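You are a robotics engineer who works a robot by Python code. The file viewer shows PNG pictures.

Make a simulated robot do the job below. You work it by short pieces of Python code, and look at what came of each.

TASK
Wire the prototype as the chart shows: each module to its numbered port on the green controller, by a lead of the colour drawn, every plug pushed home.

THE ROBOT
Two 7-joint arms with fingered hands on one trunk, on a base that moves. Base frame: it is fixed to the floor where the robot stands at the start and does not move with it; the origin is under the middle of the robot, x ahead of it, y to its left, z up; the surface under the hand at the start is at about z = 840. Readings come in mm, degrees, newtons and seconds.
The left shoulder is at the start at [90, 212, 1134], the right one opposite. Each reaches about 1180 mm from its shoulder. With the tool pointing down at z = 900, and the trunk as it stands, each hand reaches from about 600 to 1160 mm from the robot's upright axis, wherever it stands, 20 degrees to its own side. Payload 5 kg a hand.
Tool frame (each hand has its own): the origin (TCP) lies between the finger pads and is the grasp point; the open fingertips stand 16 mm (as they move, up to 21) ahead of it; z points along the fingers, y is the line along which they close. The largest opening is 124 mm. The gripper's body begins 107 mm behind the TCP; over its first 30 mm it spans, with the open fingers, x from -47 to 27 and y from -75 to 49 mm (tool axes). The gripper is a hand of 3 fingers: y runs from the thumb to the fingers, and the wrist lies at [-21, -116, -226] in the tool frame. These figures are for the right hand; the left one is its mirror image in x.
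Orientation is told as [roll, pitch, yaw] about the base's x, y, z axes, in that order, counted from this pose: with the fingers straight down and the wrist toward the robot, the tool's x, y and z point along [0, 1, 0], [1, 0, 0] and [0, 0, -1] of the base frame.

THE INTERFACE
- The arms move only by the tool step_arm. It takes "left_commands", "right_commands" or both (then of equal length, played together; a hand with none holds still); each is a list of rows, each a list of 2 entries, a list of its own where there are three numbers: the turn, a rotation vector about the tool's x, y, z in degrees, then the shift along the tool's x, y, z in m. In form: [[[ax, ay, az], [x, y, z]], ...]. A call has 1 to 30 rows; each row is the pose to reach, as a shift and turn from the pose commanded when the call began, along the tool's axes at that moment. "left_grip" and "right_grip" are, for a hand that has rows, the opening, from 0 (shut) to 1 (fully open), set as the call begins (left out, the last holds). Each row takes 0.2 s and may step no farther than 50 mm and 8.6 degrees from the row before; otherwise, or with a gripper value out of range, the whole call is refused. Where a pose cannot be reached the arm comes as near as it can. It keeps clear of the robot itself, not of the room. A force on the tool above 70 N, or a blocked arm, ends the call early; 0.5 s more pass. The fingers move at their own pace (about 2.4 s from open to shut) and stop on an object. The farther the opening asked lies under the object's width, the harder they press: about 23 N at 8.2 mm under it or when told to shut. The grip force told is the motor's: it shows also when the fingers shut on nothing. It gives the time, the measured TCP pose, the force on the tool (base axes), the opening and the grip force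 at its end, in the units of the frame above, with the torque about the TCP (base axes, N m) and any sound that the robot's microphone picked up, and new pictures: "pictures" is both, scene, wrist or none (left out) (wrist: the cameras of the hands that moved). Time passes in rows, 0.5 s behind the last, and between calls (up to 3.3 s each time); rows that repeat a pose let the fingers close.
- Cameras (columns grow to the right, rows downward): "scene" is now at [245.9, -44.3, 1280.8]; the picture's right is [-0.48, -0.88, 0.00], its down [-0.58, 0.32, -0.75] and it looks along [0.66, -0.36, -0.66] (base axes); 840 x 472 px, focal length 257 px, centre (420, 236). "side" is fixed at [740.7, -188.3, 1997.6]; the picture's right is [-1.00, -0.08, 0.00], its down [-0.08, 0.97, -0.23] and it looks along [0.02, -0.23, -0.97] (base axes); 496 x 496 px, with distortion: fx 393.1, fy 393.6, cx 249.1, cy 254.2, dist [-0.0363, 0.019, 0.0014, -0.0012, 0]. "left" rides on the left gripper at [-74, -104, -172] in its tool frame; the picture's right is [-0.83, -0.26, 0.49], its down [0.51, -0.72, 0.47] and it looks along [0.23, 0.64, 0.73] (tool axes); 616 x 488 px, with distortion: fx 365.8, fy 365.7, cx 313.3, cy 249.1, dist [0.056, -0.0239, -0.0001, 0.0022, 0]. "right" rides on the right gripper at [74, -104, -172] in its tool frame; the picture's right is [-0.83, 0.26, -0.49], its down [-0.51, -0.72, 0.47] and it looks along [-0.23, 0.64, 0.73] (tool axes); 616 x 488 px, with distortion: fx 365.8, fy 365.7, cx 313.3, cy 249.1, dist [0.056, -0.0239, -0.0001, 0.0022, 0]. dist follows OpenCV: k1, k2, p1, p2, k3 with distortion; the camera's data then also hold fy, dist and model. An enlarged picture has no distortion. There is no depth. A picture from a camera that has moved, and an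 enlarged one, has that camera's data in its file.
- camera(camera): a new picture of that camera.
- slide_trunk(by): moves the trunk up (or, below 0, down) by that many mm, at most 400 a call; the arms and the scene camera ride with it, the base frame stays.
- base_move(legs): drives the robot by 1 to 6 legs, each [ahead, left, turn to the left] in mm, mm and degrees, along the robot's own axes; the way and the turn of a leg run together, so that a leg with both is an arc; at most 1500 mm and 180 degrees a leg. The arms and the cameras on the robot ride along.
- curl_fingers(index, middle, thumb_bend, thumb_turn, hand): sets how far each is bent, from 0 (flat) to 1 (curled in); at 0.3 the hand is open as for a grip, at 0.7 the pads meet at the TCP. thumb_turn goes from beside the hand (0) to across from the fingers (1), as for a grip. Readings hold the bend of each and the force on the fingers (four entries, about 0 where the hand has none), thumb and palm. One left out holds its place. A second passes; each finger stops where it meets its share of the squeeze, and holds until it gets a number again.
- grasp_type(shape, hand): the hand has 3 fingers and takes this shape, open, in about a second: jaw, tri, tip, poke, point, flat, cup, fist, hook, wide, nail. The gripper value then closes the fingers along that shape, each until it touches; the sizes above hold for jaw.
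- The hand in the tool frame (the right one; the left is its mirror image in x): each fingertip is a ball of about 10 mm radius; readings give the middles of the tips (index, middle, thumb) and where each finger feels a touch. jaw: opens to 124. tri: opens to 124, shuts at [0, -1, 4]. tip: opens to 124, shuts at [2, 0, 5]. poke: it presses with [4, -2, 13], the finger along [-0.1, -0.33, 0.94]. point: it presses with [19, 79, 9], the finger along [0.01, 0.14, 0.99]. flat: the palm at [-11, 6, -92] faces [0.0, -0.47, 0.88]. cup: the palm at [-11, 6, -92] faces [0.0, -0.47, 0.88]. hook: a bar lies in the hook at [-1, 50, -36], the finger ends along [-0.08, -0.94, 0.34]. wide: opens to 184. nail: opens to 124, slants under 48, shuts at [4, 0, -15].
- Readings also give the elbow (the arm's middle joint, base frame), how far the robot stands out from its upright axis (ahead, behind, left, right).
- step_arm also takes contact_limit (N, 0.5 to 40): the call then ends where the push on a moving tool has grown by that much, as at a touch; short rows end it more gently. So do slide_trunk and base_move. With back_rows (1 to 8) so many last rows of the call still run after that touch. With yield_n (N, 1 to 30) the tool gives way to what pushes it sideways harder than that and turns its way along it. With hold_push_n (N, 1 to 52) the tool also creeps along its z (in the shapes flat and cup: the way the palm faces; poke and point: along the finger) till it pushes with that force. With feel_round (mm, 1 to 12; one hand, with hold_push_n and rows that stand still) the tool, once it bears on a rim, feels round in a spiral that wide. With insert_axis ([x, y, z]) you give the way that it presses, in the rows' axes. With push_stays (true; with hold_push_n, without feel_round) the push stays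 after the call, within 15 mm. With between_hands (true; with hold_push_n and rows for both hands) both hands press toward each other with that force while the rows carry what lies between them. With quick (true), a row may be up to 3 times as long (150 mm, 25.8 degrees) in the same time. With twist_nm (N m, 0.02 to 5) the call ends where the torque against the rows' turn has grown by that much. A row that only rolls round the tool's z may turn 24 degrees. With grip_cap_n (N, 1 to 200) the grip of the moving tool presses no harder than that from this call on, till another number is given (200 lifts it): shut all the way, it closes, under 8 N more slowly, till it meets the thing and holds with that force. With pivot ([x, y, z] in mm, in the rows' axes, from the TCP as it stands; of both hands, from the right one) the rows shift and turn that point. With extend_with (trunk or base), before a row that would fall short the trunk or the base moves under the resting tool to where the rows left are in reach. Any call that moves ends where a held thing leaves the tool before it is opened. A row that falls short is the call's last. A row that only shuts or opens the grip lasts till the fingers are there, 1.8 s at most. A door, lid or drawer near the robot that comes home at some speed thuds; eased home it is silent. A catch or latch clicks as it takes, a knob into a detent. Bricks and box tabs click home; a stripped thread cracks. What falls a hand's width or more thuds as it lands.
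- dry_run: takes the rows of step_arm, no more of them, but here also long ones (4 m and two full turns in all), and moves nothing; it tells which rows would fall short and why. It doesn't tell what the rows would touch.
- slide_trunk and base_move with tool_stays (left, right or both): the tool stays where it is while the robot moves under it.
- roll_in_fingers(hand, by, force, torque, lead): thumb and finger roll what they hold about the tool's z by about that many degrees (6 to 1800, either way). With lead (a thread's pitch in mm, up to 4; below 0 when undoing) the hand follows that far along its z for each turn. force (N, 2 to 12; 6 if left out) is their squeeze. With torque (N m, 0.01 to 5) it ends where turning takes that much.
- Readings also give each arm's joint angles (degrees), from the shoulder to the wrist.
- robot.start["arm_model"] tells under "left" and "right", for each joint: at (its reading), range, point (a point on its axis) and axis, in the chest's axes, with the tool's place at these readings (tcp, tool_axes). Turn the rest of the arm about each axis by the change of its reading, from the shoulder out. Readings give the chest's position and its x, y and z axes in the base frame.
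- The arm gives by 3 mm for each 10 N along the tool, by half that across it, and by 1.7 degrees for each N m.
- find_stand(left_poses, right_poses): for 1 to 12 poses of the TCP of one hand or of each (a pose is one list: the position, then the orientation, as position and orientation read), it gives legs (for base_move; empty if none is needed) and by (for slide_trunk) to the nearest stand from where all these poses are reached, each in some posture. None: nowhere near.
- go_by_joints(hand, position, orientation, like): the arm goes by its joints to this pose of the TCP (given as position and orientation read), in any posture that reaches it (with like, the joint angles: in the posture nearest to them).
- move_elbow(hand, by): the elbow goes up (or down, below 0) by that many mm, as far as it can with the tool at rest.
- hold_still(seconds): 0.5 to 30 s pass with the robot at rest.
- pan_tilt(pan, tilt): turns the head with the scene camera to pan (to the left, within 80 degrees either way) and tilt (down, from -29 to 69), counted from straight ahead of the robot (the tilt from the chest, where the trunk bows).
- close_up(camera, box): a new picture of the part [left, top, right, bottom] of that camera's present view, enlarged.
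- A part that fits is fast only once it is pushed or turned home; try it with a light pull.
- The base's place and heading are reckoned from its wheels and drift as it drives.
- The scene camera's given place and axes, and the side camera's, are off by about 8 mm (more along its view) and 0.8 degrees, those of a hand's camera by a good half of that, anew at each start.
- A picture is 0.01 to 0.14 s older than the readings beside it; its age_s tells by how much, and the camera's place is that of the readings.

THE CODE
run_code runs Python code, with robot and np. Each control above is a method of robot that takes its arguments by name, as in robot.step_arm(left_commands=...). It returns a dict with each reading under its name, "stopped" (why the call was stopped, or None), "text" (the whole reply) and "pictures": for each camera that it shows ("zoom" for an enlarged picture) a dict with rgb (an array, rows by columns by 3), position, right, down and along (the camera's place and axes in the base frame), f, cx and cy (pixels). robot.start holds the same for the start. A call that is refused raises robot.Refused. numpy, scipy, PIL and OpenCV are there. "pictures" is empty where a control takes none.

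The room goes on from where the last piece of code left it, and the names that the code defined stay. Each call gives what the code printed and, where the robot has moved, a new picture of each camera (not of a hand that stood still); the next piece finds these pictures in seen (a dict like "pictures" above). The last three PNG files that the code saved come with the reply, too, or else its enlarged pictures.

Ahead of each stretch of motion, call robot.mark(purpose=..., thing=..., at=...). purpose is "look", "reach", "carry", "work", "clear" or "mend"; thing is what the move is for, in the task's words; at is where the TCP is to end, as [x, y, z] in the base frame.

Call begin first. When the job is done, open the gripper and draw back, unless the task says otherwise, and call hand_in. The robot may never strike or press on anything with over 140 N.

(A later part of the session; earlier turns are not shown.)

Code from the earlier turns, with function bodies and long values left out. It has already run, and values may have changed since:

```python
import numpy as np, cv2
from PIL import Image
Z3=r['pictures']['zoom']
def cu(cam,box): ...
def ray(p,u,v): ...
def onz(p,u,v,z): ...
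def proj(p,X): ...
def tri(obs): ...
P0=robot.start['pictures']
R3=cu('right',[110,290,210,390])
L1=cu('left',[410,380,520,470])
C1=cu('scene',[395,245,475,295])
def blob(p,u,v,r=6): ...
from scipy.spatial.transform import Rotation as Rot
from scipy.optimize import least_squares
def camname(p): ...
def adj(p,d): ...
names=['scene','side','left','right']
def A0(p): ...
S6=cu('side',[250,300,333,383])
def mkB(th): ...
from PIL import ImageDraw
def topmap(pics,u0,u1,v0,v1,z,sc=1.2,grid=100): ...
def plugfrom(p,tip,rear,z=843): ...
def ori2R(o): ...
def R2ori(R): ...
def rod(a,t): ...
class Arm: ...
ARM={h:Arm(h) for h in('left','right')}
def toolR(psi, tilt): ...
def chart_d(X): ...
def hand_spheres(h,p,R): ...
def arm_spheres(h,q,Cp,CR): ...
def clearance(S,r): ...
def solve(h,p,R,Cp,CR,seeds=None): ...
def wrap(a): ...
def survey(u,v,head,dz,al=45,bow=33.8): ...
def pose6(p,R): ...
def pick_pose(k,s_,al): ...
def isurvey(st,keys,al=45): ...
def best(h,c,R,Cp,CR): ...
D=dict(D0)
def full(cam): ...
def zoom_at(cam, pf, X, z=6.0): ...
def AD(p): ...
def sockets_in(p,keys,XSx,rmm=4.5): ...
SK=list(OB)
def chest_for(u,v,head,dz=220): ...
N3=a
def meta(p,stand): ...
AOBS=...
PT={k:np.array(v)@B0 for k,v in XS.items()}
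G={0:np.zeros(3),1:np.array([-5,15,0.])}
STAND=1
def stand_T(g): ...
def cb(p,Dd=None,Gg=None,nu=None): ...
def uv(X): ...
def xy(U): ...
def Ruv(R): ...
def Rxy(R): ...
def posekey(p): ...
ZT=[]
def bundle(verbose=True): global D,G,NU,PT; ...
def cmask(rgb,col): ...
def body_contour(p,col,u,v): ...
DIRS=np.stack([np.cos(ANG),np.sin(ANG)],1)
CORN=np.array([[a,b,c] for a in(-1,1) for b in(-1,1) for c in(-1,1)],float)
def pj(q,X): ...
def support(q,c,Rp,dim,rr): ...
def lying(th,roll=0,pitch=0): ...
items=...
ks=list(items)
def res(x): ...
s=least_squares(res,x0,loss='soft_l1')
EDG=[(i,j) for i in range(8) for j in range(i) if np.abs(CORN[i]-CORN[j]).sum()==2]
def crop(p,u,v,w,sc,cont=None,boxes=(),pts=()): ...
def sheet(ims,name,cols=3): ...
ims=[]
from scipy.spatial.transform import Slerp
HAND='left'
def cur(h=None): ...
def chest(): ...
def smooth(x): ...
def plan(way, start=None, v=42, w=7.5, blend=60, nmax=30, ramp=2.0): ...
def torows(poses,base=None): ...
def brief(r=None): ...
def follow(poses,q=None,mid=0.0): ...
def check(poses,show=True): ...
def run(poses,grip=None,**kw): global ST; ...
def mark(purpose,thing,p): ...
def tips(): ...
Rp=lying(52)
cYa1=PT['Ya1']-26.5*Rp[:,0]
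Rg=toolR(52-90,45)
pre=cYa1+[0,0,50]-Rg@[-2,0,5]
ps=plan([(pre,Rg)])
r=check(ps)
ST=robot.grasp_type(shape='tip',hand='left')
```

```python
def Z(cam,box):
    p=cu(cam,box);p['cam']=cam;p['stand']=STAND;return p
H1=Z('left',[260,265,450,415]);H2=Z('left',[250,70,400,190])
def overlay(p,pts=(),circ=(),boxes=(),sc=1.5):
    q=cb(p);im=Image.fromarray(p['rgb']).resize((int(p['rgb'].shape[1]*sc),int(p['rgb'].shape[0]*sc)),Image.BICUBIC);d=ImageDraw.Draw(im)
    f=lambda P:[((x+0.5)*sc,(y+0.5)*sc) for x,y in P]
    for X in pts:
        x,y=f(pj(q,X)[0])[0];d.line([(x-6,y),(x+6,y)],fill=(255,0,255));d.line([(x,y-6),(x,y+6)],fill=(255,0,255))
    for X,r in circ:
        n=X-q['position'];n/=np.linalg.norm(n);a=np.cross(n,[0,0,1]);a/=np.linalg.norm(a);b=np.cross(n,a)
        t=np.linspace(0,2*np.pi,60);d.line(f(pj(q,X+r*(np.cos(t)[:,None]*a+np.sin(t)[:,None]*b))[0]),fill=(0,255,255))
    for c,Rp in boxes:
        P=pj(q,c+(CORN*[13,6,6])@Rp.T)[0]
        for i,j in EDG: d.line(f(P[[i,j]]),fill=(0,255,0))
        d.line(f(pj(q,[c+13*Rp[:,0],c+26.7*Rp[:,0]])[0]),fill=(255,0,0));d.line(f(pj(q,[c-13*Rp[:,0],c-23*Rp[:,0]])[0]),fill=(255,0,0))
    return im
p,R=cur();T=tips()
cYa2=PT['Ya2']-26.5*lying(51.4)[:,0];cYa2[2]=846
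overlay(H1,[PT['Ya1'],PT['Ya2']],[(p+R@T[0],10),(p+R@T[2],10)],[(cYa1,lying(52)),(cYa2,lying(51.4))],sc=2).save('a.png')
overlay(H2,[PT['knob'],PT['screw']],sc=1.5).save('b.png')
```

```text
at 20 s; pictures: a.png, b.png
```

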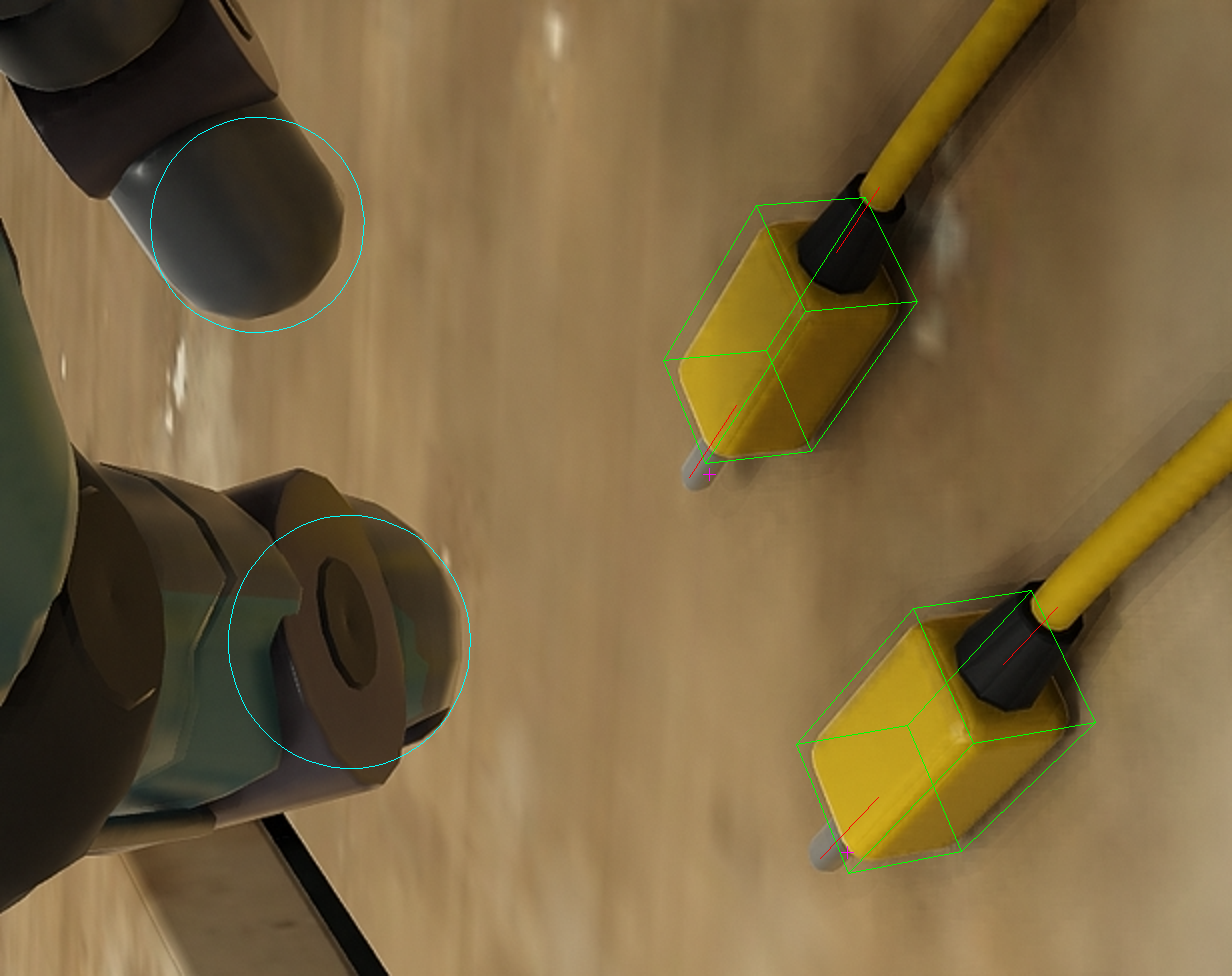

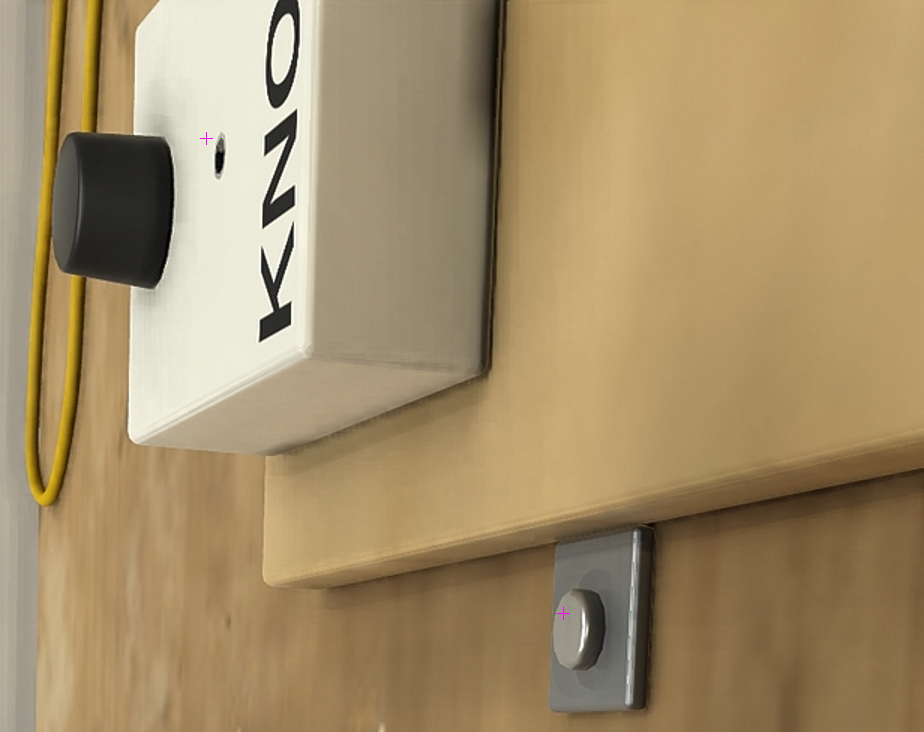

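```python
AOBS+=[('knob',meta(H2,1),*blob(H2,146.3,103.7,16),1.0),('screw',meta(H2,1),571/1.5-.5,630/1.5-.5,3.0),('Ya1',meta(H1,1),693/2-.5,483/2-.5,3.0),('Ya2',meta(H1,1),821/2-.5,864/2-.5,3.0)]
FOBS=[(meta(H1,1),xy(p+R@T[0]),246/2-.5,221/2-.5,5.0)]
def bundle(verbose=True):
    global D,G,PT,NU
    keys=sorted({o[0] for o in AOBS},key=str);stands=[s for s in G if s>0]
    pk=sorted({posekey(o[1]) for o in AOBS if o[1]['cam']!='side'})
    groups={}
    for o in AOBS: groups.setdefault((posekey(o[1]),o[1]['f'],o[1]['cx'],o[1]['cy']),[]).append(o)
    n0=24;n1=n0+3*len(stands);n2=n1+3*len(keys)
    def unpack(x):
        Dd={n:x[6*i:6*i+6] for i,n in enumerate(names)};Gg={0:np.zeros(3)};Gg.update({s:x[n0+3*i:n0+3*i+3] for i,s in enumerate(stands)})
        return Dd,Gg,dict(zip(keys,x[n1:n2].reshape(-1,3))),dict(zip(pk,x[n2:].reshape(-1,6)))
    def res(x):
        Dd,Gg,X,NUu=unpack(x);r=[]
        for gk,l in groups.items():
            q=cb(l[0][1],Dd,Gg,NUu.get(gk[0]))
            e=(pj(q,np.array([X[o[0]] for o in l]))[0]-np.array([o[2:4] for o in l]))/np.array([o[4] for o in l])[:,None]
            r.append(e.ravel())
        for m,Xo,u,v,sg in FOBS: r.append((pj(adj(m,Dd[m['cam']]),Xo)[0][0]-[u,v])/sg)
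        for n in names:
            s=(5,0.5) if n in('scene','side') else (2.7,0.27)
            r+=[Dd[n][:3]/s[0],Dd[n][3:]/s[1]]
        for v in NUu.values(): r+=[v[:3]/0.35,v[3:]/0.07]
        for grp in([k for k in SK if isinstance(k,str)],[k for k in SK if not isinstance(k,str)]):
            zs=np.array([X[k][2] for k in grp]);r.append((zs-zs.mean())/0.1)
        for k,z,sg in ZT: r.append([(X[k][2]-z)/sg])
        return np.concatenate(r)
    x0=np.concatenate([D[n] for n in names]+[G[s] for s in stands]+[PT[k] for k in keys]+[NU.get(k,np.zeros(6)) for k in pk])
    s=least_squares(res,x0,loss='soft_l1',f_scale=2.0,max_nfev=12)
    D,G,X,NU=unpack(s.x);PT.update(X)
    cov=np.linalg.inv(s.jac.T@s.jac);sd=np.sqrt(np.diag(cov))
    if verbose:
        print('rms',np.sqrt(np.mean(s.fun**2)).round(2));print(D,G);print('sd left',sd[12:18],'sd G',sd[n0:n1],'sd pt',sd[n1:n1+3])
        print({k:PT[k].round(1).tolist() for k in keys if k in(1,9,'knob','display') or k not in SK})
        print('nu max',np.abs(np.array(list(NU.values()))).max(0))
bundle()
def fit_plug(views,col,c0,th0,zfix=None,show=None):
    data=[(cb(p),(body_contour(p,col,*pj(cb(p),c0)[0][0])@DIRS.T).max(0)+0.5) for p in views]
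    def res(x):
        r=[]
        for q,h in data:
            sc=q['f']/np.dot(x[:3]-q['position'],q['along'])
            r.append((support(q,x[:3],lying(x[3]),(26,12,12),2.0)-h)/sc/0.3)
        if zfix is not None:r.append([(x[2]-zfix)/0.05])
        return np.concatenate(r)
    s=least_squares(res,np.r_[c0,th0],loss='cauchy');return s.x,np.sqrt(np.median(s.fun**2))*0.3
for vs in([H1,N3],[H1,L1],[H1,N3,L1]): print(fit_plug(vs,'Y',cYa1,52),fit_plug(vs,'Y',cYa2,52))
p,R=cur();print(p,[p+R@t for t in tips()])
```

```text
rms 0.33
{'scene': array([-3.14, -0.79, -5.38, -0.26,  0.18, -0.09]), 'side': array([ 1.26, -3.74,  3.2 , -0.29,  0.15,  0.07]), 'left': array([ 4.87, -0.46, -0.79,  0.04, -0.17, -0.49]), 'right': array([-3.2 , -2.63,  0.46, -0.01, -0.19, -0.18])} {0: array([0., 0., 0.]), 1: array([-1.52, 10.37,  0.97])}
sd left [1.39 1.19 1.73 0.19 0.2  0.2 ] sd G [0.83 0.81 0.09] sd pt [1.43 1.3  1.28]
{1: [836.2, -150.8, 876.7], 9: [836.2, -471.8, 876.7], 'Bc1': [604.6, -136.7, 843.4], 'Bc2': [571.8, -108.0, 845.2], 'Bd1': [747.9, -316.2, 845.2], 'Bd2': [729.2, -351.5, 844.8], 'Ya1': [853.6, 155.2, 844.7], 'Ya2': [825.1, 182.0, 844.9], 'display': [956.5, -600.1, 876.9], 'knob': [956.6, -22.3, 876.9], 'screw': [906.3, 41.5, 844.1]}
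nu max [0.17 0.1  0.08 0.03 0.08 0.04]
(array([838.04, 133.87, 844.45,  53.64]), np.float64(0.28769105043139026)) (array([809.15, 160.99, 844.62,  52.64]), np.float64(0.3826907060901888))
(array([837.35, 134.88, 846.19,  52.36]), np.float64(0.24923749312241966)) (array([808.92, 161.88, 845.57,  51.02]), np.float64(0.3482383430895846))
(array([837.36, 134.67, 846.02,  52.61]), np.float64(0.4430900068594101)) (array([809.15, 161.58, 844.44,  52.35]), np.float64(0.47557709703581014))
[832.92 133.75 900.7 ] [array([849.24, 122.66, 895.89]), array([811.06, 112.66, 949.59]), array([817.38, 149.12, 897.93])]
at 20 s; pictures: none, as the robot has not moved
```

```python
TI=np.array([-2.5,15.5,4.5]);TT=np.array([-0.2,-17,3.8])
def pinch_frame():
    n=(TI-TT)/np.linalg.norm(TI-TT);z=np.array([0,0,1.])-n[2]*n;z/=np.linalg.norm(z)
    return (TI+TT)/2,np.stack([np.cross(n,z),n,z],1)
def grasp_pose(c,th,s_,al,zb,back=2.5):
    m,Rq=pinch_frame();R=toolR(th-90*s_,s_*al)@Rq.T
    g=np.array([c[0],c[1],zb])-back*lying(th)[:,0]
    return g-R@m,R
pg,Rg=grasp_pose([837.4,134.6],52.4,1,45,849.0)
ps=plan([(pg+[0,0,20],Rg),(pg+[0,0,5],Rg)],v=12,blend=10)
mark('reach','first yellow lead, first plug',pg)
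run(ps)
ps=[(pg+[0,0,5-0.8*i],Rg) for i in range(1,11)]
run(ps,contact_limit=2.5)
p,R=cur();print([p+R@t for t in tips()],ST['left_finger forces'])
H1=Z('left',[240,260,400,387])
overlay(H1,[],[(p+R@tips()[0],10),(p+R@tips()[2],10)],[(np.array([837.4,134.6,845]),lying(52.4))],sc=1.5).save('a.png')
```

```text
t 21.3 stop: None | tcp [837.7 129.2 857.2] F [-0.3 -0.2  0.8] w 20.0 gf 0.0 | q [-27.4, 20.1, 42.0, 119.6, 27.4, -38.6, -43.2] elbow [ 204.   76. 1002.]
    left joints allow a turn about the tool's z of: [210.0, -30.0]
t 23.5 stop: stopped in row 8 (left hand): the force on the tool changed by as much as was asked; the commanded pose now lies on the row's line, as far along as the tool got | tcp [835.8 131.3 855.8] F [ 0.6 -0.2  1.5] w 22.0 gf 0.0 | q [-27.7, 20.3, 42.0, 119.5, 27.7, -38.8, -43.1] elbow [ 206.   85. 1003.]
    left joints allow a turn about the tool's z of: [210.0, -30.0]
    stopped in row 8 (left hand): the force on the tool changed by as much as was asked; the commanded pose now lies on the row's line, as far along as the tool got
[array([852.82, 120.84, 852.31]), array([812.1 , 110.99, 904.15]), array([820.28, 145.12, 852.45])] [0.0, 0.0, 0.1, 0.1, 1.6, 0.1]
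at 24 s; pictures: scene, left, side, a.png
```

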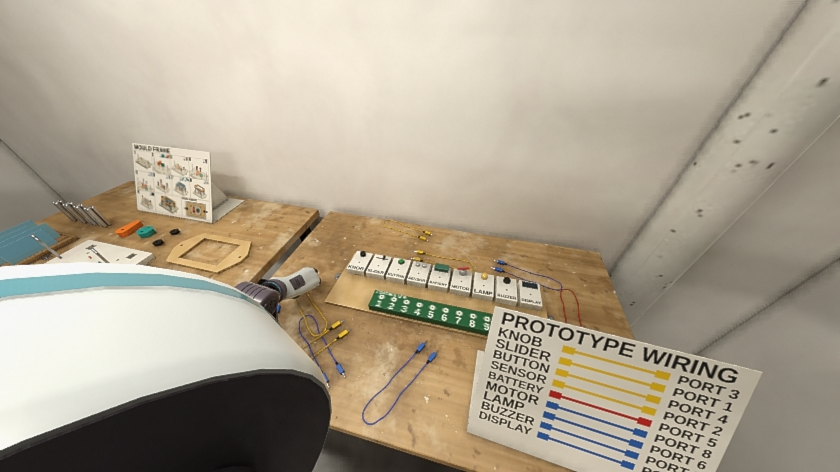

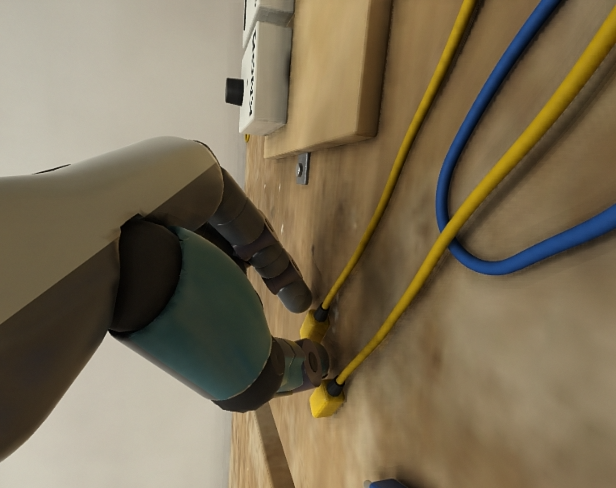

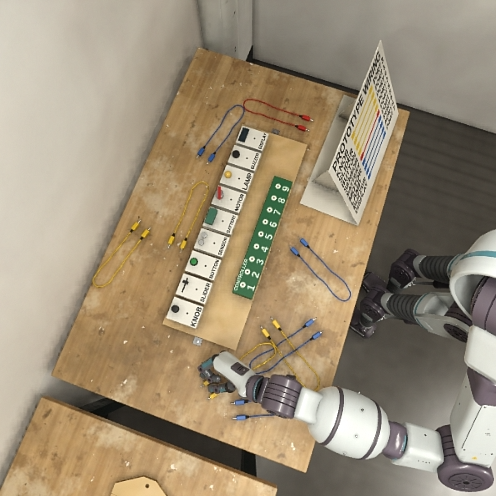

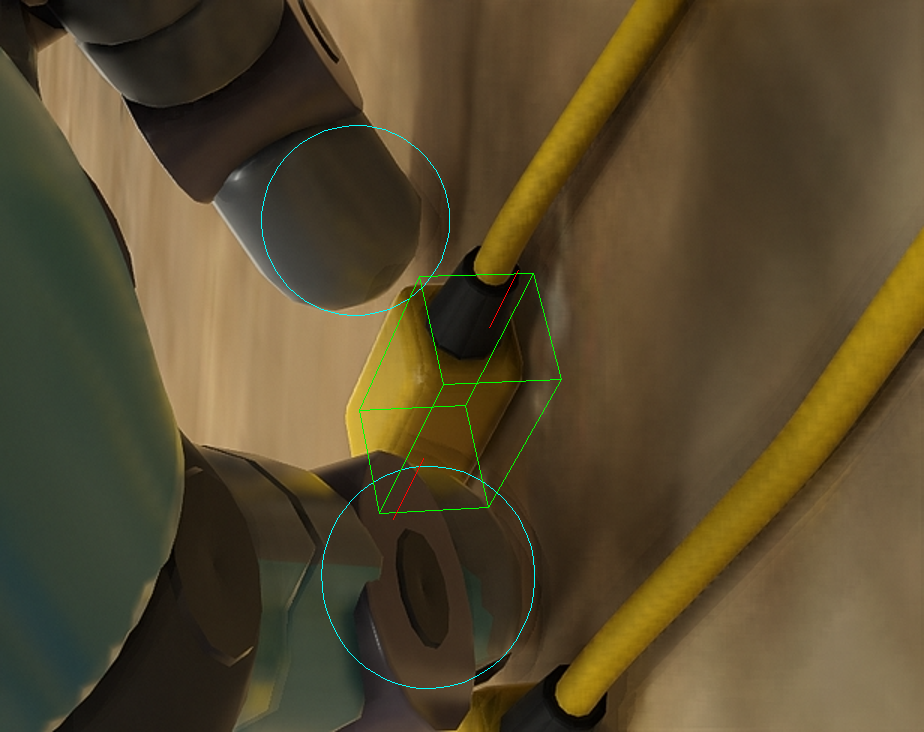

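```python
print(pg,ST['text'])
H3=Z('left',[260,310,400,430]);H4=Z('left',[215,70,365,190])
a=overlay(H3,[],[(p+R@tips()[2],10)],[(np.array([837.4,134.6,845]),lying(52.4)),(np.array([809.1,161.5,845]),lying(52))],sc=1.2)
b=overlay(H4,[PT['knob'],PT['screw']],sc=1.2)
sheet([a,b],'a.png',2)
sd=full('side');sd['cam']='side';S7=Z('side',[175,345,258,428])
overlay(S7,[],[(p+R@tips()[2],10),(p+R@tips()[0],10)],[(np.array([837.4,134.6,845]),lying(52.4)),(np.array([809.1,161.5,845]),lying(52))],sc=2).save('b.png')
```

```text
[835.13 130.73 852.93] clock: 23.5
left_position: [849.6, -100.6, 855.8]
left_orientation: [45.0, -3.6, -51.5]
left_wrist_force: [0.5, -0.3, 1.5]
left_ft_torque: [0.04, 0.02, -0.03]
left_gripper_width: 22.0
left_finger_force: 0.0
left_shape: tip
left_bend: [0.62, 0.93, 0.63, 1.0]
left_finger forces: [0.0, 0.0, 0.1, 0.1, 1.6, 0.1]
left_fingertips: [[-2.4, 19.7, 4.3], [13.0, -4.4, -55.9], [0.1, -20.8, 3.0]]
left_touch: [-, -, [-3.8, -26.6, 16.5]]
left_joint angles: [-27.7, 20.3, 42.0, 119.5, 27.7, -38.8, -43.1]
left_elbow: [231.4, 27.8, 1002.8]
right_position: [201.8, -1223.8, 1381.5]
right_orientation: [0.2, -0.1, -40.1]
right_wrist_force: [0.2, -0.6, 0.2]
right_ft_torque: [0.0, 0.01, -0.01]
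right_gripper_width: 123.8
right_finger_force: 0.0
right_shape: jaw
right_bend: [0.3, 0.3, 0.3, 0.97]
right_finger forces: [0.0, 0.1, 0.0, 0.1, 0.0, 0.0]
right_fingertips: [[8.2, 71.1, 4.6], [-15.2, 71.5, 4.6], [-0.1, -73.0, 1.7]]
right_joint angles: [28.9, 95.4, 9.0, 106.1, 92.1, -78.4, 17.2]
right_elbow: [-262.0, -986.9, 1419.6]
left joints allow a turn about the tool's z of: [210.0, -30.0]
trunk travel left (down, up): [-544.0, 19.0]
robot x, y, heading: [152.6, -431.6, -40.3]
stands out: [642.0, 325.0, 730.0, 764.0]
chest position: [152.0, -436.1, 1366.7]
chest axes: [[0.7495, -0.6323, -0.196], [0.6448, 0.7643, 0.0001], [0.1498, -0.1264, 0.9806]]
head pan, tilt: [38.0, 40.1]
stopped in row 8 (left hand): the force on the tool changed by as much as was asked; the commanded pose now lies on the row's line, as far along as the tool got
at 24 s; pictures: a.png, b.png
```

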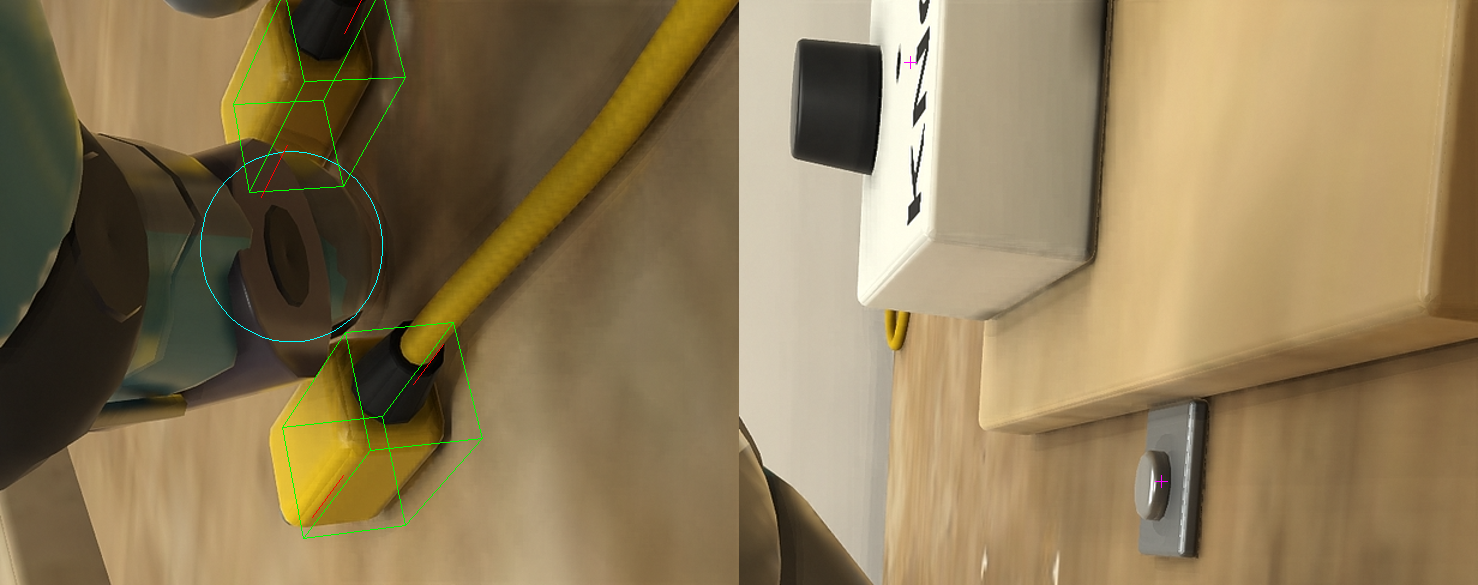

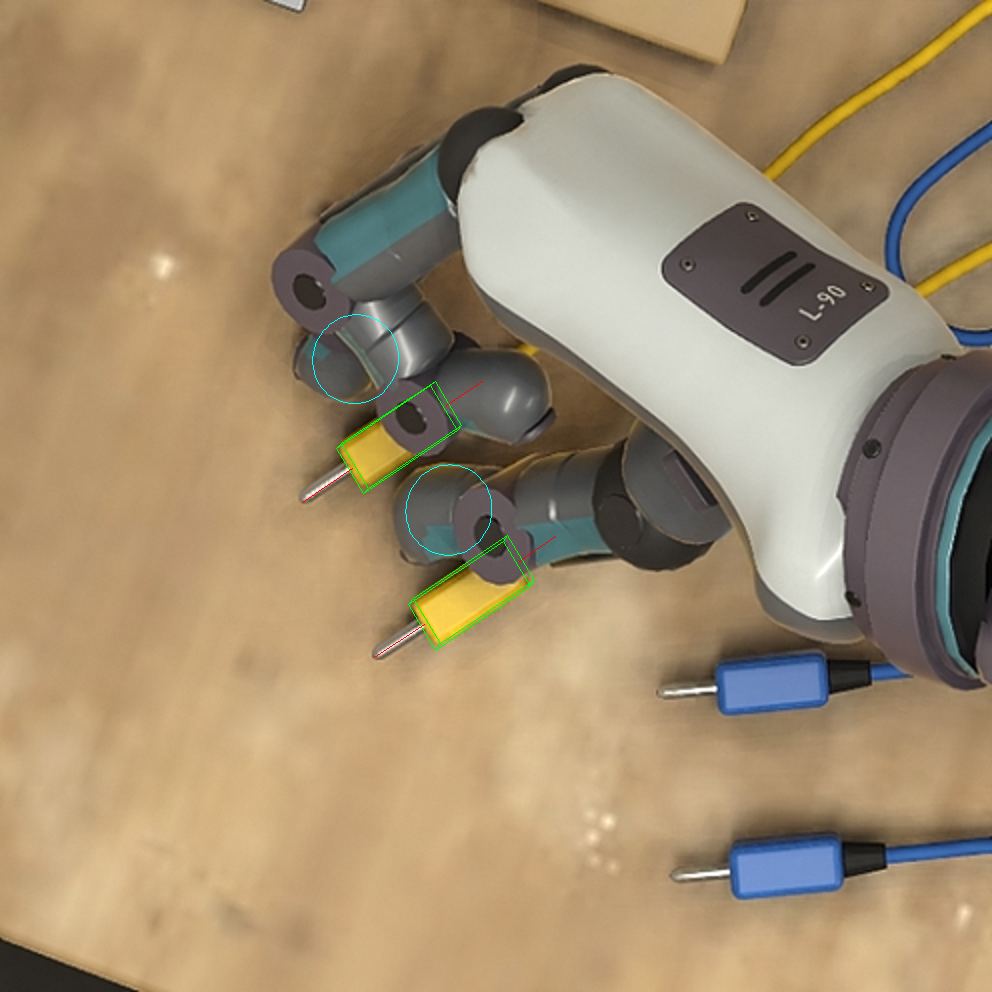

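```python
pl=P0['left'];Rs=ori2R(robot.start['left_orientation']);ps0=np.array(robot.start['left_position'])
MT=Rs.T@(pl['position']-ps0);MR=Rs.T@np.stack([pl['right'],pl['down'],pl['along']],1);print(MT,MR)
def tcp_from(m):
    Rc=np.stack([m['right'],m['down'],m['along']],1);R=Rot.from_matrix(Rc@MR.T).as_matrix();return m['position']-R@MT,R
for m in [N3,FOBS[0][0],H1,H3]:
    a,b=tcp_from(m);print(uv(a),R2ori(b))
print(cur()[0],ST['left_orientation'])
print(robot.camera(camera='left').keys())
```

```text
[ -74.2 -103.3 -172.8] [[-0.83  0.51  0.23]
 [-0.26 -0.72  0.64]
 [ 0.49  0.47  0.73]]
[ 836.14  190.62 1128.13] [ 0.21  0.08 -0.13]
[834.1  135.14 900.42] [ 44.88   0.16 -54.1 ]
[836.56 133.3  857.26] [ 45.11  -3.39 -51.56]
[836.56 133.3  857.26] [ 45.11  -3.39 -51.56]
[835.79 131.35 855.8 ] [45.0, -3.6, -51.5]
dict_keys(['stopped', 'text', 'taken', 'pictures'])
at 24 s; pictures: none, as the robot has not moved
```

```python
def rest(s=0.5):
    global ST
    ST=robot.hold_still(seconds=s);brief();return ST
rest();print(ST['left_orientation'],ST['left_touch'] if 'left_touch' in ST else None,tips(),ST['left_finger forces'])
m=full('left');a,b=tcp_from(m);print(uv(a),R2ori(b))
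Cp,CR=chest();x,Rr,_,_=ARM['left'].fk(np.radians(ST['left_joint angles']));print('fk',CR@x+Cp,R2ori(Rxy(CR@Rr)))
```

```text
t 24.0 stop: None | tcp [835.8 131.3 855.8] F [1.1 0.9 2.1] w 21.9 gf 0.0 | q [-27.7, 20.3, 42.0, 119.5, 27.7, -38.8, -43.1] elbow [ 206.   79. 1003.]
[45.0, -3.5, -51.5] [None, None, [-3.9, -25.7, 15.7]] [[ -2.4  19.7   4.3]
 [ 13.   -4.4 -55.9]
 [  0.1 -20.8   3. ]] [0.0, 0.0, 0.0, 0.0, 1.9, 0.0]
[836.55 133.29 857.24] [ 45.12  -3.37 -51.57]
fk [834.57 129.81 856.9 ] [ 44.93  -3.6  -51.44]
at 24 s; pictures: scene, side
```

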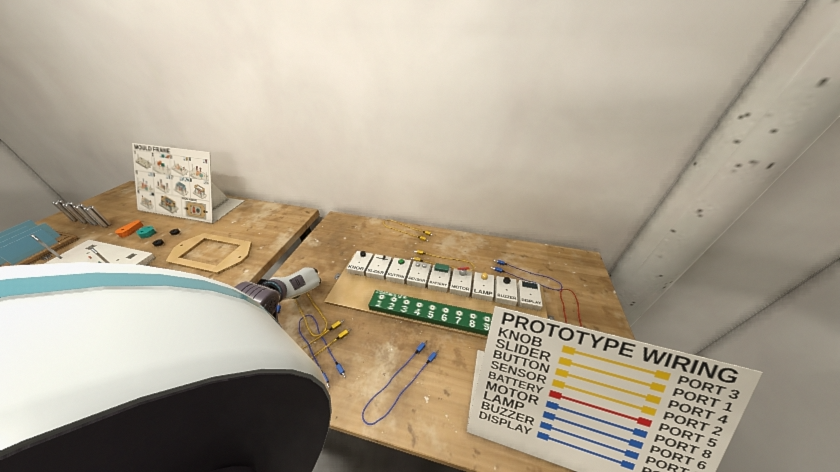

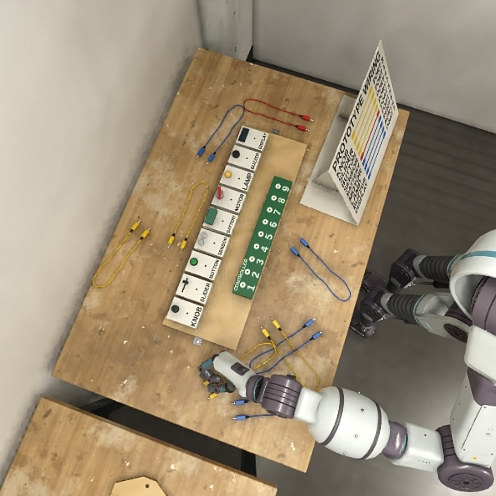

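```python
Cp,CR=chest();print(Cp)
for al in(45,52,58):
    print('alpha',al)
    for k in ['Ya1','Yb1','Bc2','Ba1','Bd1','Yc1','Yd1','Be1','R1']:
        line=f'{k:4}'
        for h,s_ in(('left',1),('left',-1),('right',1),('right',-1)):
            c,R=pick_pose(k,s_,al);c=c+[0,0,10];o=solve(h,c,R,Cp,CR)
            line+=f"| {h[0]}{s_:+d} "+(f"m{o[0][0]:3.0f} ch{o[0][2][0]:4.0f} tb{o[0][2][1]:4.0f} ez{o[0][3][2]:5.0f}" if o else "          --              ")
        print(line)
H5=Z('left',[255,300,355,400]);H6=Z('side',[195,360,255,420])
```

```text
[ 257.45 -383.24 1366.7 ]
alpha 45
Ya1 | l+1 m 26 ch 407 tb  26 ez  915| l-1 m 21 ch 224 tb  10 ez  886| r+1           --              | r-1           --              
Yb1 | l+1 m 26 ch 322 tb  26 ez 1025| l-1 m  8 ch 299 tb  18 ez 1137| r+1           --              | r-1 m  8 ch 156 tb  26 ez  921
Bc2 | l+1 m 22 ch 342 tb   3 ez 1270| l-1 m 27 ch 344 tb  18 ez 1017| r+1           --              | r-1           --              
Ba1 | l+1 m 30 ch 418 tb  26 ez  991| l-1 m 18 ch 341 tb  18 ez  922| r+1           --              | r-1           --              
Bd1 | l+1 m 13 ch 114 tb  26 ez  990| l-1 m  9 ch  63 tb  18 ez  953| r+1 m  0 ch 118 tb  18 ez  934| r-1 m 28 ch  74 tb  26 ez  890
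Yc1 | l+1 m 28 ch 180 tb   3 ez  953| l-1           --              | r+1 m  1 ch -31 tb  18 ez 1066| r-1           --              
Yd1 | l+1           --              | l-1 m 39 ch 301 tb  18 ez 1078| r+1           --              | r-1           --              
Be1 | l+1 m 27 ch  38 tb   3 ez 1016| l-1           --              | r+1 m 19 ch -16 tb  18 ez 1035| r-1           --              
R1  | l+1           --              | l-1 m 31 ch  97 tb  18 ez 1155| r+1           --              | r-1 m  1 ch  18 tb   3 ez 1239
alpha 52
Ya1 | l+1 m 25 ch 404 tb  23 ez  911| l-1 m 23 ch 246 tb  -3 ez  884| r+1           --              | r-1           --              
Yb1 | l+1 m 27 ch 325 tb  23 ez 1012| l-1 m 10 ch 313 tb  12 ez 1112| r+1           --              | r-1 m  8 ch 168 tb  23 ez  918
Bc2 | l+1 m 14 ch 344 tb -18 ez 1403| l-1 m 25 ch 348 tb  12 ez 1010| r+1           --              | r-1           --              
Ba1 | l+1 m 29 ch 418 tb  23 ez  983| l-1 m 19 ch 340 tb  12 ez  934| r+1           --              | r-1           --              
Bd1 | l+1 m 14 ch 114 tb  23 ez  982| l-1 m 10 ch  77 tb  12 ez  965| r+1 m  0 ch 119 tb  12 ez  933| r-1 m 28 ch  87 tb  23 ez  886
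Yc1 | l+1 m 27 ch 174 tb -18 ez  954| l-1           --              | r+1 m  0 ch -33 tb  12 ez 1064| r-1           --              
Yd1 | l+1           --              | l-1 m 31 ch 292 tb  12 ez 1090| r+1           --              | r-1           --              
Be1 | l+1 m 25 ch  25 tb  23 ez 1021| l-1           --              | r+1 m 19 ch -17 tb  12 ez 1036| r-1           --              
R1  | l+1           --              | l-1 m 26 ch  45 tb  12 ez 1078| r+1           --              | r-1 m  0 ch  25 tb -18 ez 1235
alpha 58
Ya1 | l+1 m 26 ch 418 tb  19 ez 1016| l-1 m 24 ch 254 tb -15 ez  884| r+1           --              | r-1           --              
Yb1 | l+1 m 29 ch 327 tb  19 ez 1003| l-1 m 13 ch 324 tb   7 ez 1151| r+1           --              | r-1 m  8 ch 178 tb  19 ez  915
Bc2 | l+1 m  9 ch 346 tb -38 ez 1419| l-1 m 30 ch 350 tb   7 ez 1061| r+1           --              | r-1           --              
Ba1 | l+1 m 28 ch 418 tb  19 ez 1046| l-1 m 20 ch 339 tb   7 ez  943| r+1           --              | r-1           --              
Bd1 | l+1 m 15 ch 115 tb  19 ez  977| l-1 m 12 ch  88 tb   7 ez  974| r+1 m  2 ch 120 tb   7 ez  929| r-1 m 30 ch  96 tb  19 ez  884
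Yc1 | l+1 m 27 ch 169 tb -38 ez  953| l-1           --              | r+1 m  0 ch -35 tb  -2 ez 1067| r-1           --              
Yd1 | l+1           --              | l-1 m 20 ch 289 tb   7 ez 1118| r+1           --              | r-1           --              
Be1 | l+1 m 24 ch  18 tb  19 ez 1028| l-1           --              | r+1 m 19 ch -20 tb  -2 ez 1038| r-1           --              
R1  | l+1           --              | l-1 m 26 ch  16 tb   1 ez 1092| r+1           --              | r-1           --
at 24 s; pictures: 075_zoom.png, 076_zoom.png
```

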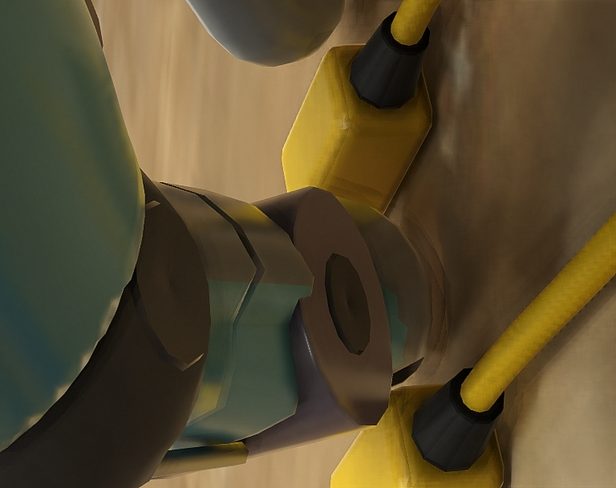

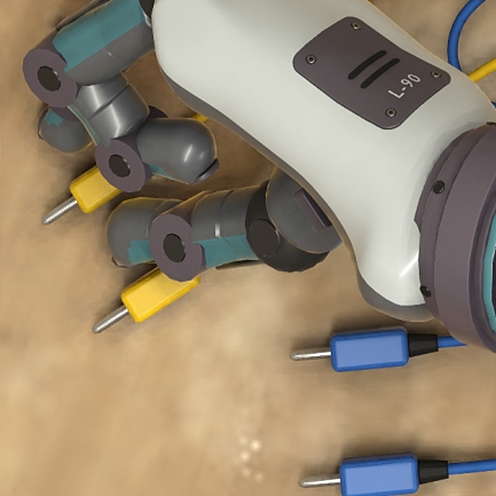

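```python
p,R=cur();m,Rq=pinch_frame();g=p+R@m
R2=toolR(52.4-90,57)@Rq.T;g2=g-3*lying(52.4)[:,0]
ps=plan([(g2-R2@m,R2)],v=10,w=4)
ps=ps+[ps[-1]]*4
dn=R.T@np.array([0,0,-1.])
mark('reach','first yellow lead, first plug',g2-R2@m-[0,0,2])
run(ps,hold_push_n=3,insert_axis=dn.round(4).tolist())
def feel():
    p,R=cur();T=tips();print('tips',T.tolist(),'z',[(p+R@t)[2].round(1) for t in T[[0,2]]],'forces',ST['left_finger forces'],'touch',ST.get('left_touch'))
feel()
H5=Z('left',[255,280,375,400]);H6=Z('side',[190,355,260,425])
```

```text
t 26.2 stop: None | tcp [833.3 127.9 854.6] F [0.7 0.4 1.4] w 23.5 gf 0.0 | q [-25.7, 13.5, 40.3, 119.8, 15.9, -29.9, -47.4] elbow [185.  31. 974.]
    left joints allow a turn about the tool's z of: [180.0, -30.0]
tips [[-2.4, 19.7, 4.3], [13.0, -4.4, -55.9], [0.0, -22.0, 3.1]] z [np.float64(851.6), np.float64(851.4)] forces [0.0, 0.0, 0.0, 0.0, 1.4, 0.0] touch [None, None, [-5.8, -27.4, 15.7]]
at 26 s; pictures: scene, left, side, 078_zoom.png, 079_zoom.png
```

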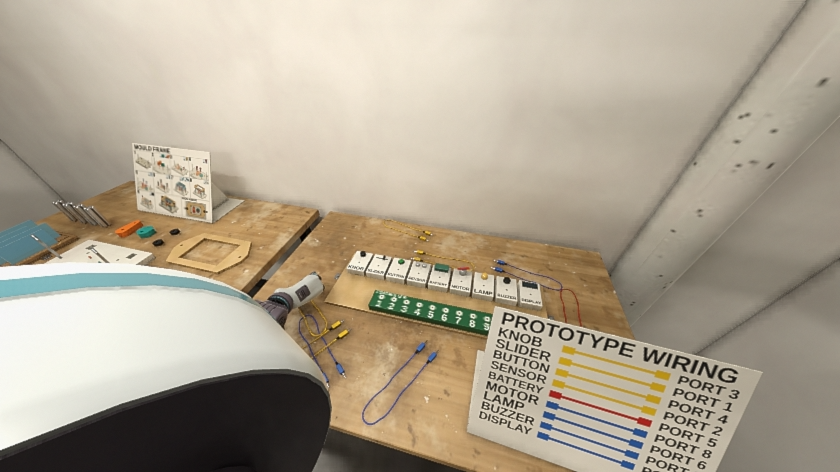

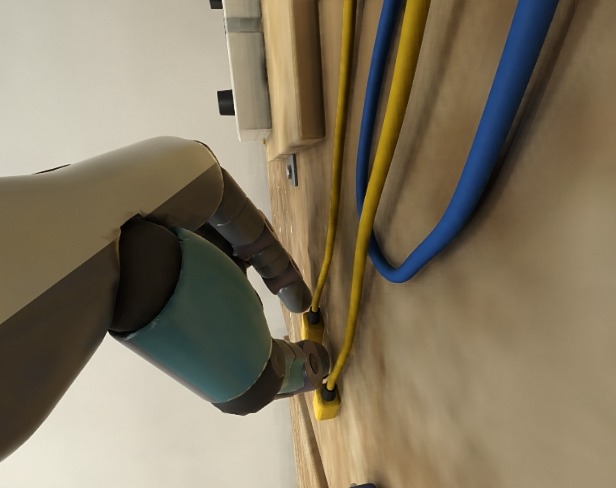

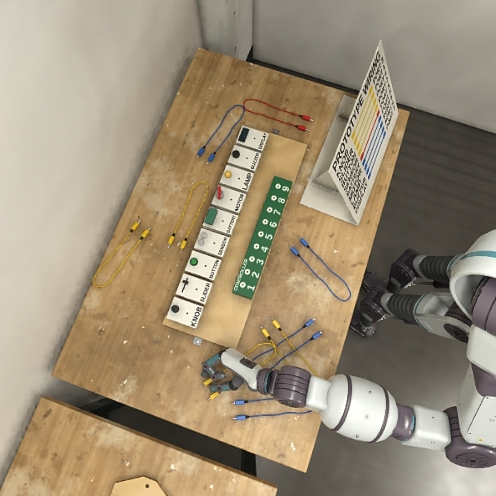

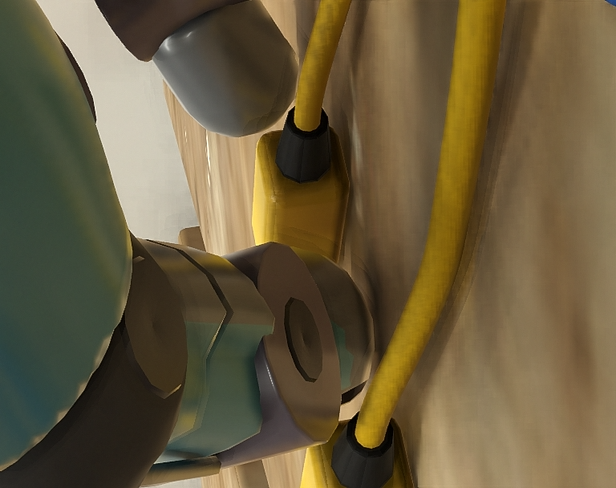

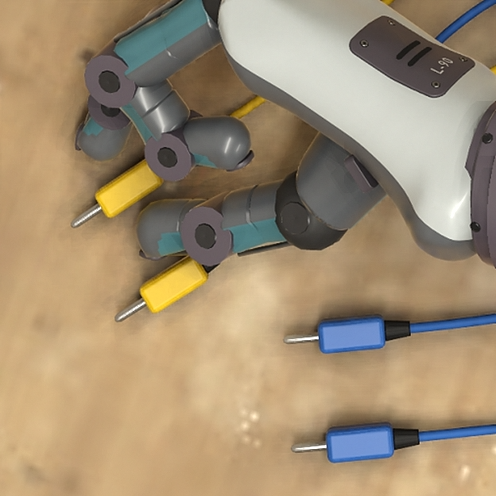

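```python
p,R=cur();dn=R.T@np.array([0,0,-1.])
mark('reach','first yellow lead, first plug',p)
run([(p,R)]*5,grip=0.0,hold_push_n=3,insert_axis=dn.round(4).tolist())
feel()
H5=Z('left',[255,280,375,400]);H6=Z('side',[190,355,260,425])
```

```text
t 28.6 stop: None | tcp [833.3 127.2 853.7] F [-0.4 -0.3  2.7] w 7.0 gf 23.5 | q [-25.7, 13.5, 40.2, 119.6, 15.9, -29.7, -47.4] elbow [185.  30. 978.]
    left joints allow a turn about the tool's z of: [180.0, -30.0]
tips [[-3.5, 11.2, 5.1], [12.8, -4.5, -70.8], [1.6, -14.7, 3.4]] z [np.float64(848.8), np.float64(852.1)] forces [23.9, 0.0, 0.0, 0.1, 23.0, 0.1] touch [[-2.5, 4.8, 5.0], None, [0.2, -7.1, 2.9]]
at 29 s; pictures: scene, left, side, 082_zoom.png, 083_zoom.png
```

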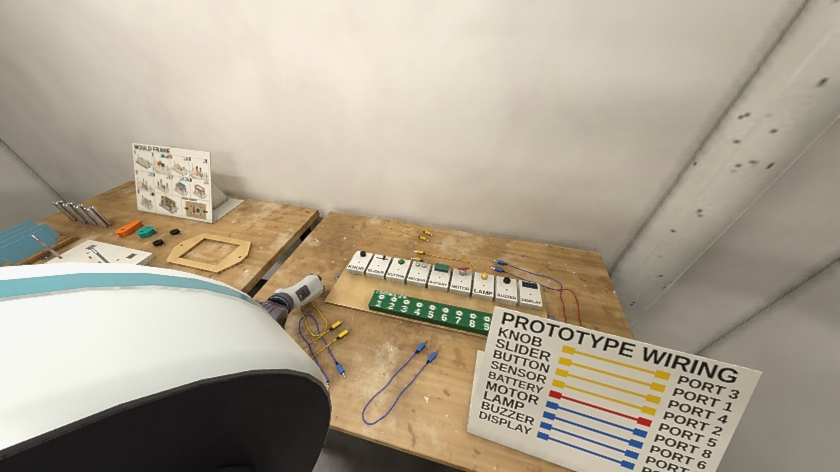

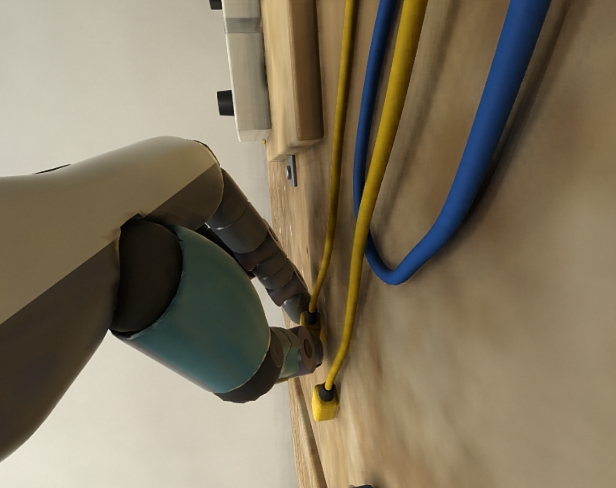

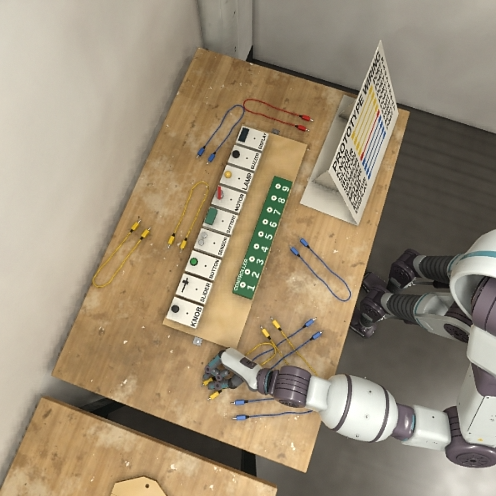

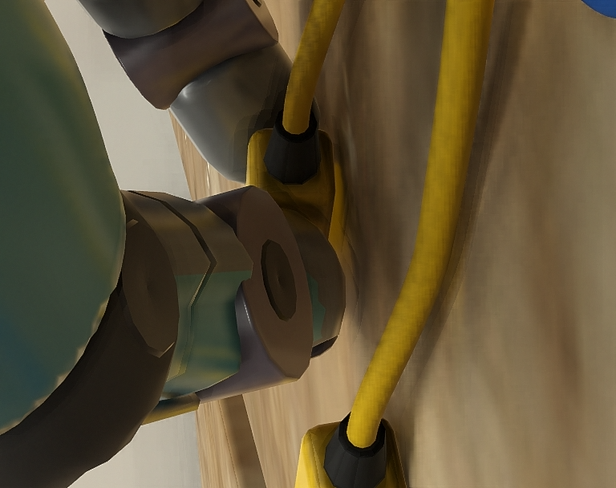

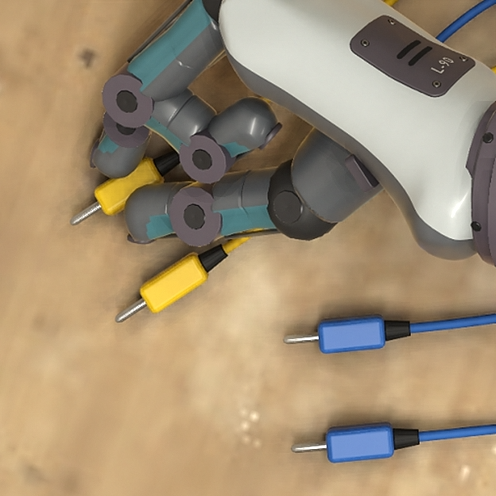

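```python
def hold_init(th,back=0.5,below=4.0):
    # plug pose in the tool frame, from how it lay and where the tips touch
    p,R=cur();T=tips();n=T[0]-T[2];n/=np.linalg.norm(n)
    a=R.T@lying(th)[:,0];a-=n*(a@n);a/=np.linalg.norm(a)
    Rp=np.stack([a,n,np.cross(a,n)],1);dn=R.T@np.array([0,0,-1.]);e=Rp[:,2]*np.sign(Rp[:,2]@dn)
    return (T[0]+T[2])/2+back*a+below*e,Rp
def ins_R(psi):
    # tool axes in the board frame with the pin straight down and the pinch line at yaw psi
    y=np.array([np.cos(np.radians(psi)),np.sin(np.radians(psi)),0]);x=np.array([0,0,-1.])
    return np.stack([x,y,np.cross(x,y)],1)@HP[1].T
TIPL=26.8
def ins_pose(k,psi,h,off=(0,0)):
    R=ins_R(psi);return PT[k]+[off[0],off[1],h]-R@(HP[0]+TIPL*HP[1][:,0]),R
HP=hold_init(52.4);print(HP)
p,R=cur();pi,Ri=ins_pose(1,-45,25)
def mixR(Ra,Rb,f): return Ra@Rot.from_rotvec(f*Rot.from_matrix(Ra.T@Rb).as_rotvec()).as_matrix()
way=[(p+[0,0,25],R),(p+[5,-40,85],mixR(R,Ri,0.2)),(pi+[0,40,25],mixR(R,Ri,0.9)),(pi,Ri)]
ps=plan(way,v=28,w=7,blend=50);check(ps)
mark('carry','first yellow lead to port 1',pi)
run(ps);feel()
H5=Z('left',[250,270,390,410])
```

```text
(array([-3.95, -2.51,  6.84]), array([[ 0.54, -0.19, -0.82],
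       [ 0.05,  0.98, -0.2 ],
       [ 0.84,  0.06,  0.54]]))
17 rows; model ok True margin 15 arm clr(chart,table,wall) [408.  79. 400.] hand clr [360.  17. 360.] end q [ -3.  32.  33. 112.  77. -87.  -5.] elbow [415.  78. 974.]
dry: every row is in reach
left fingertips at the last pose, as now bent (base frame): [[782.0, -380.0, 928.0], [816.0, -335.0, 984.0], [770.0, -358.0, 928.0]]
t 32.5 stop: None | tcp [ 841.5 -144.8  931.3] F [ 0.1 -0.1  0.6] w 7.0 gf 23.1 | q [-3.2, 33.1, 33.0, 111.7, 77.3, -86.4, -5.0] elbow [415.  83. 974.]
    left joints allow a turn about the tool's z of: [170.0, -160.0]
tips [[-3.5, 11.2, 5.1], [12.9, -3.6, -71.4], [0.0, -15.4, 3.2]] z [np.float64(928.3), np.float64(929.4)] forces [21.3, 0.0, 0.1, 0.0, 21.3, 0.0] touch [[-3.4, 4.8, 4.8], None, [-0.3, -7.5, 3.5]]
at 33 s; pictures: scene, left, side, 087_zoom.png
```

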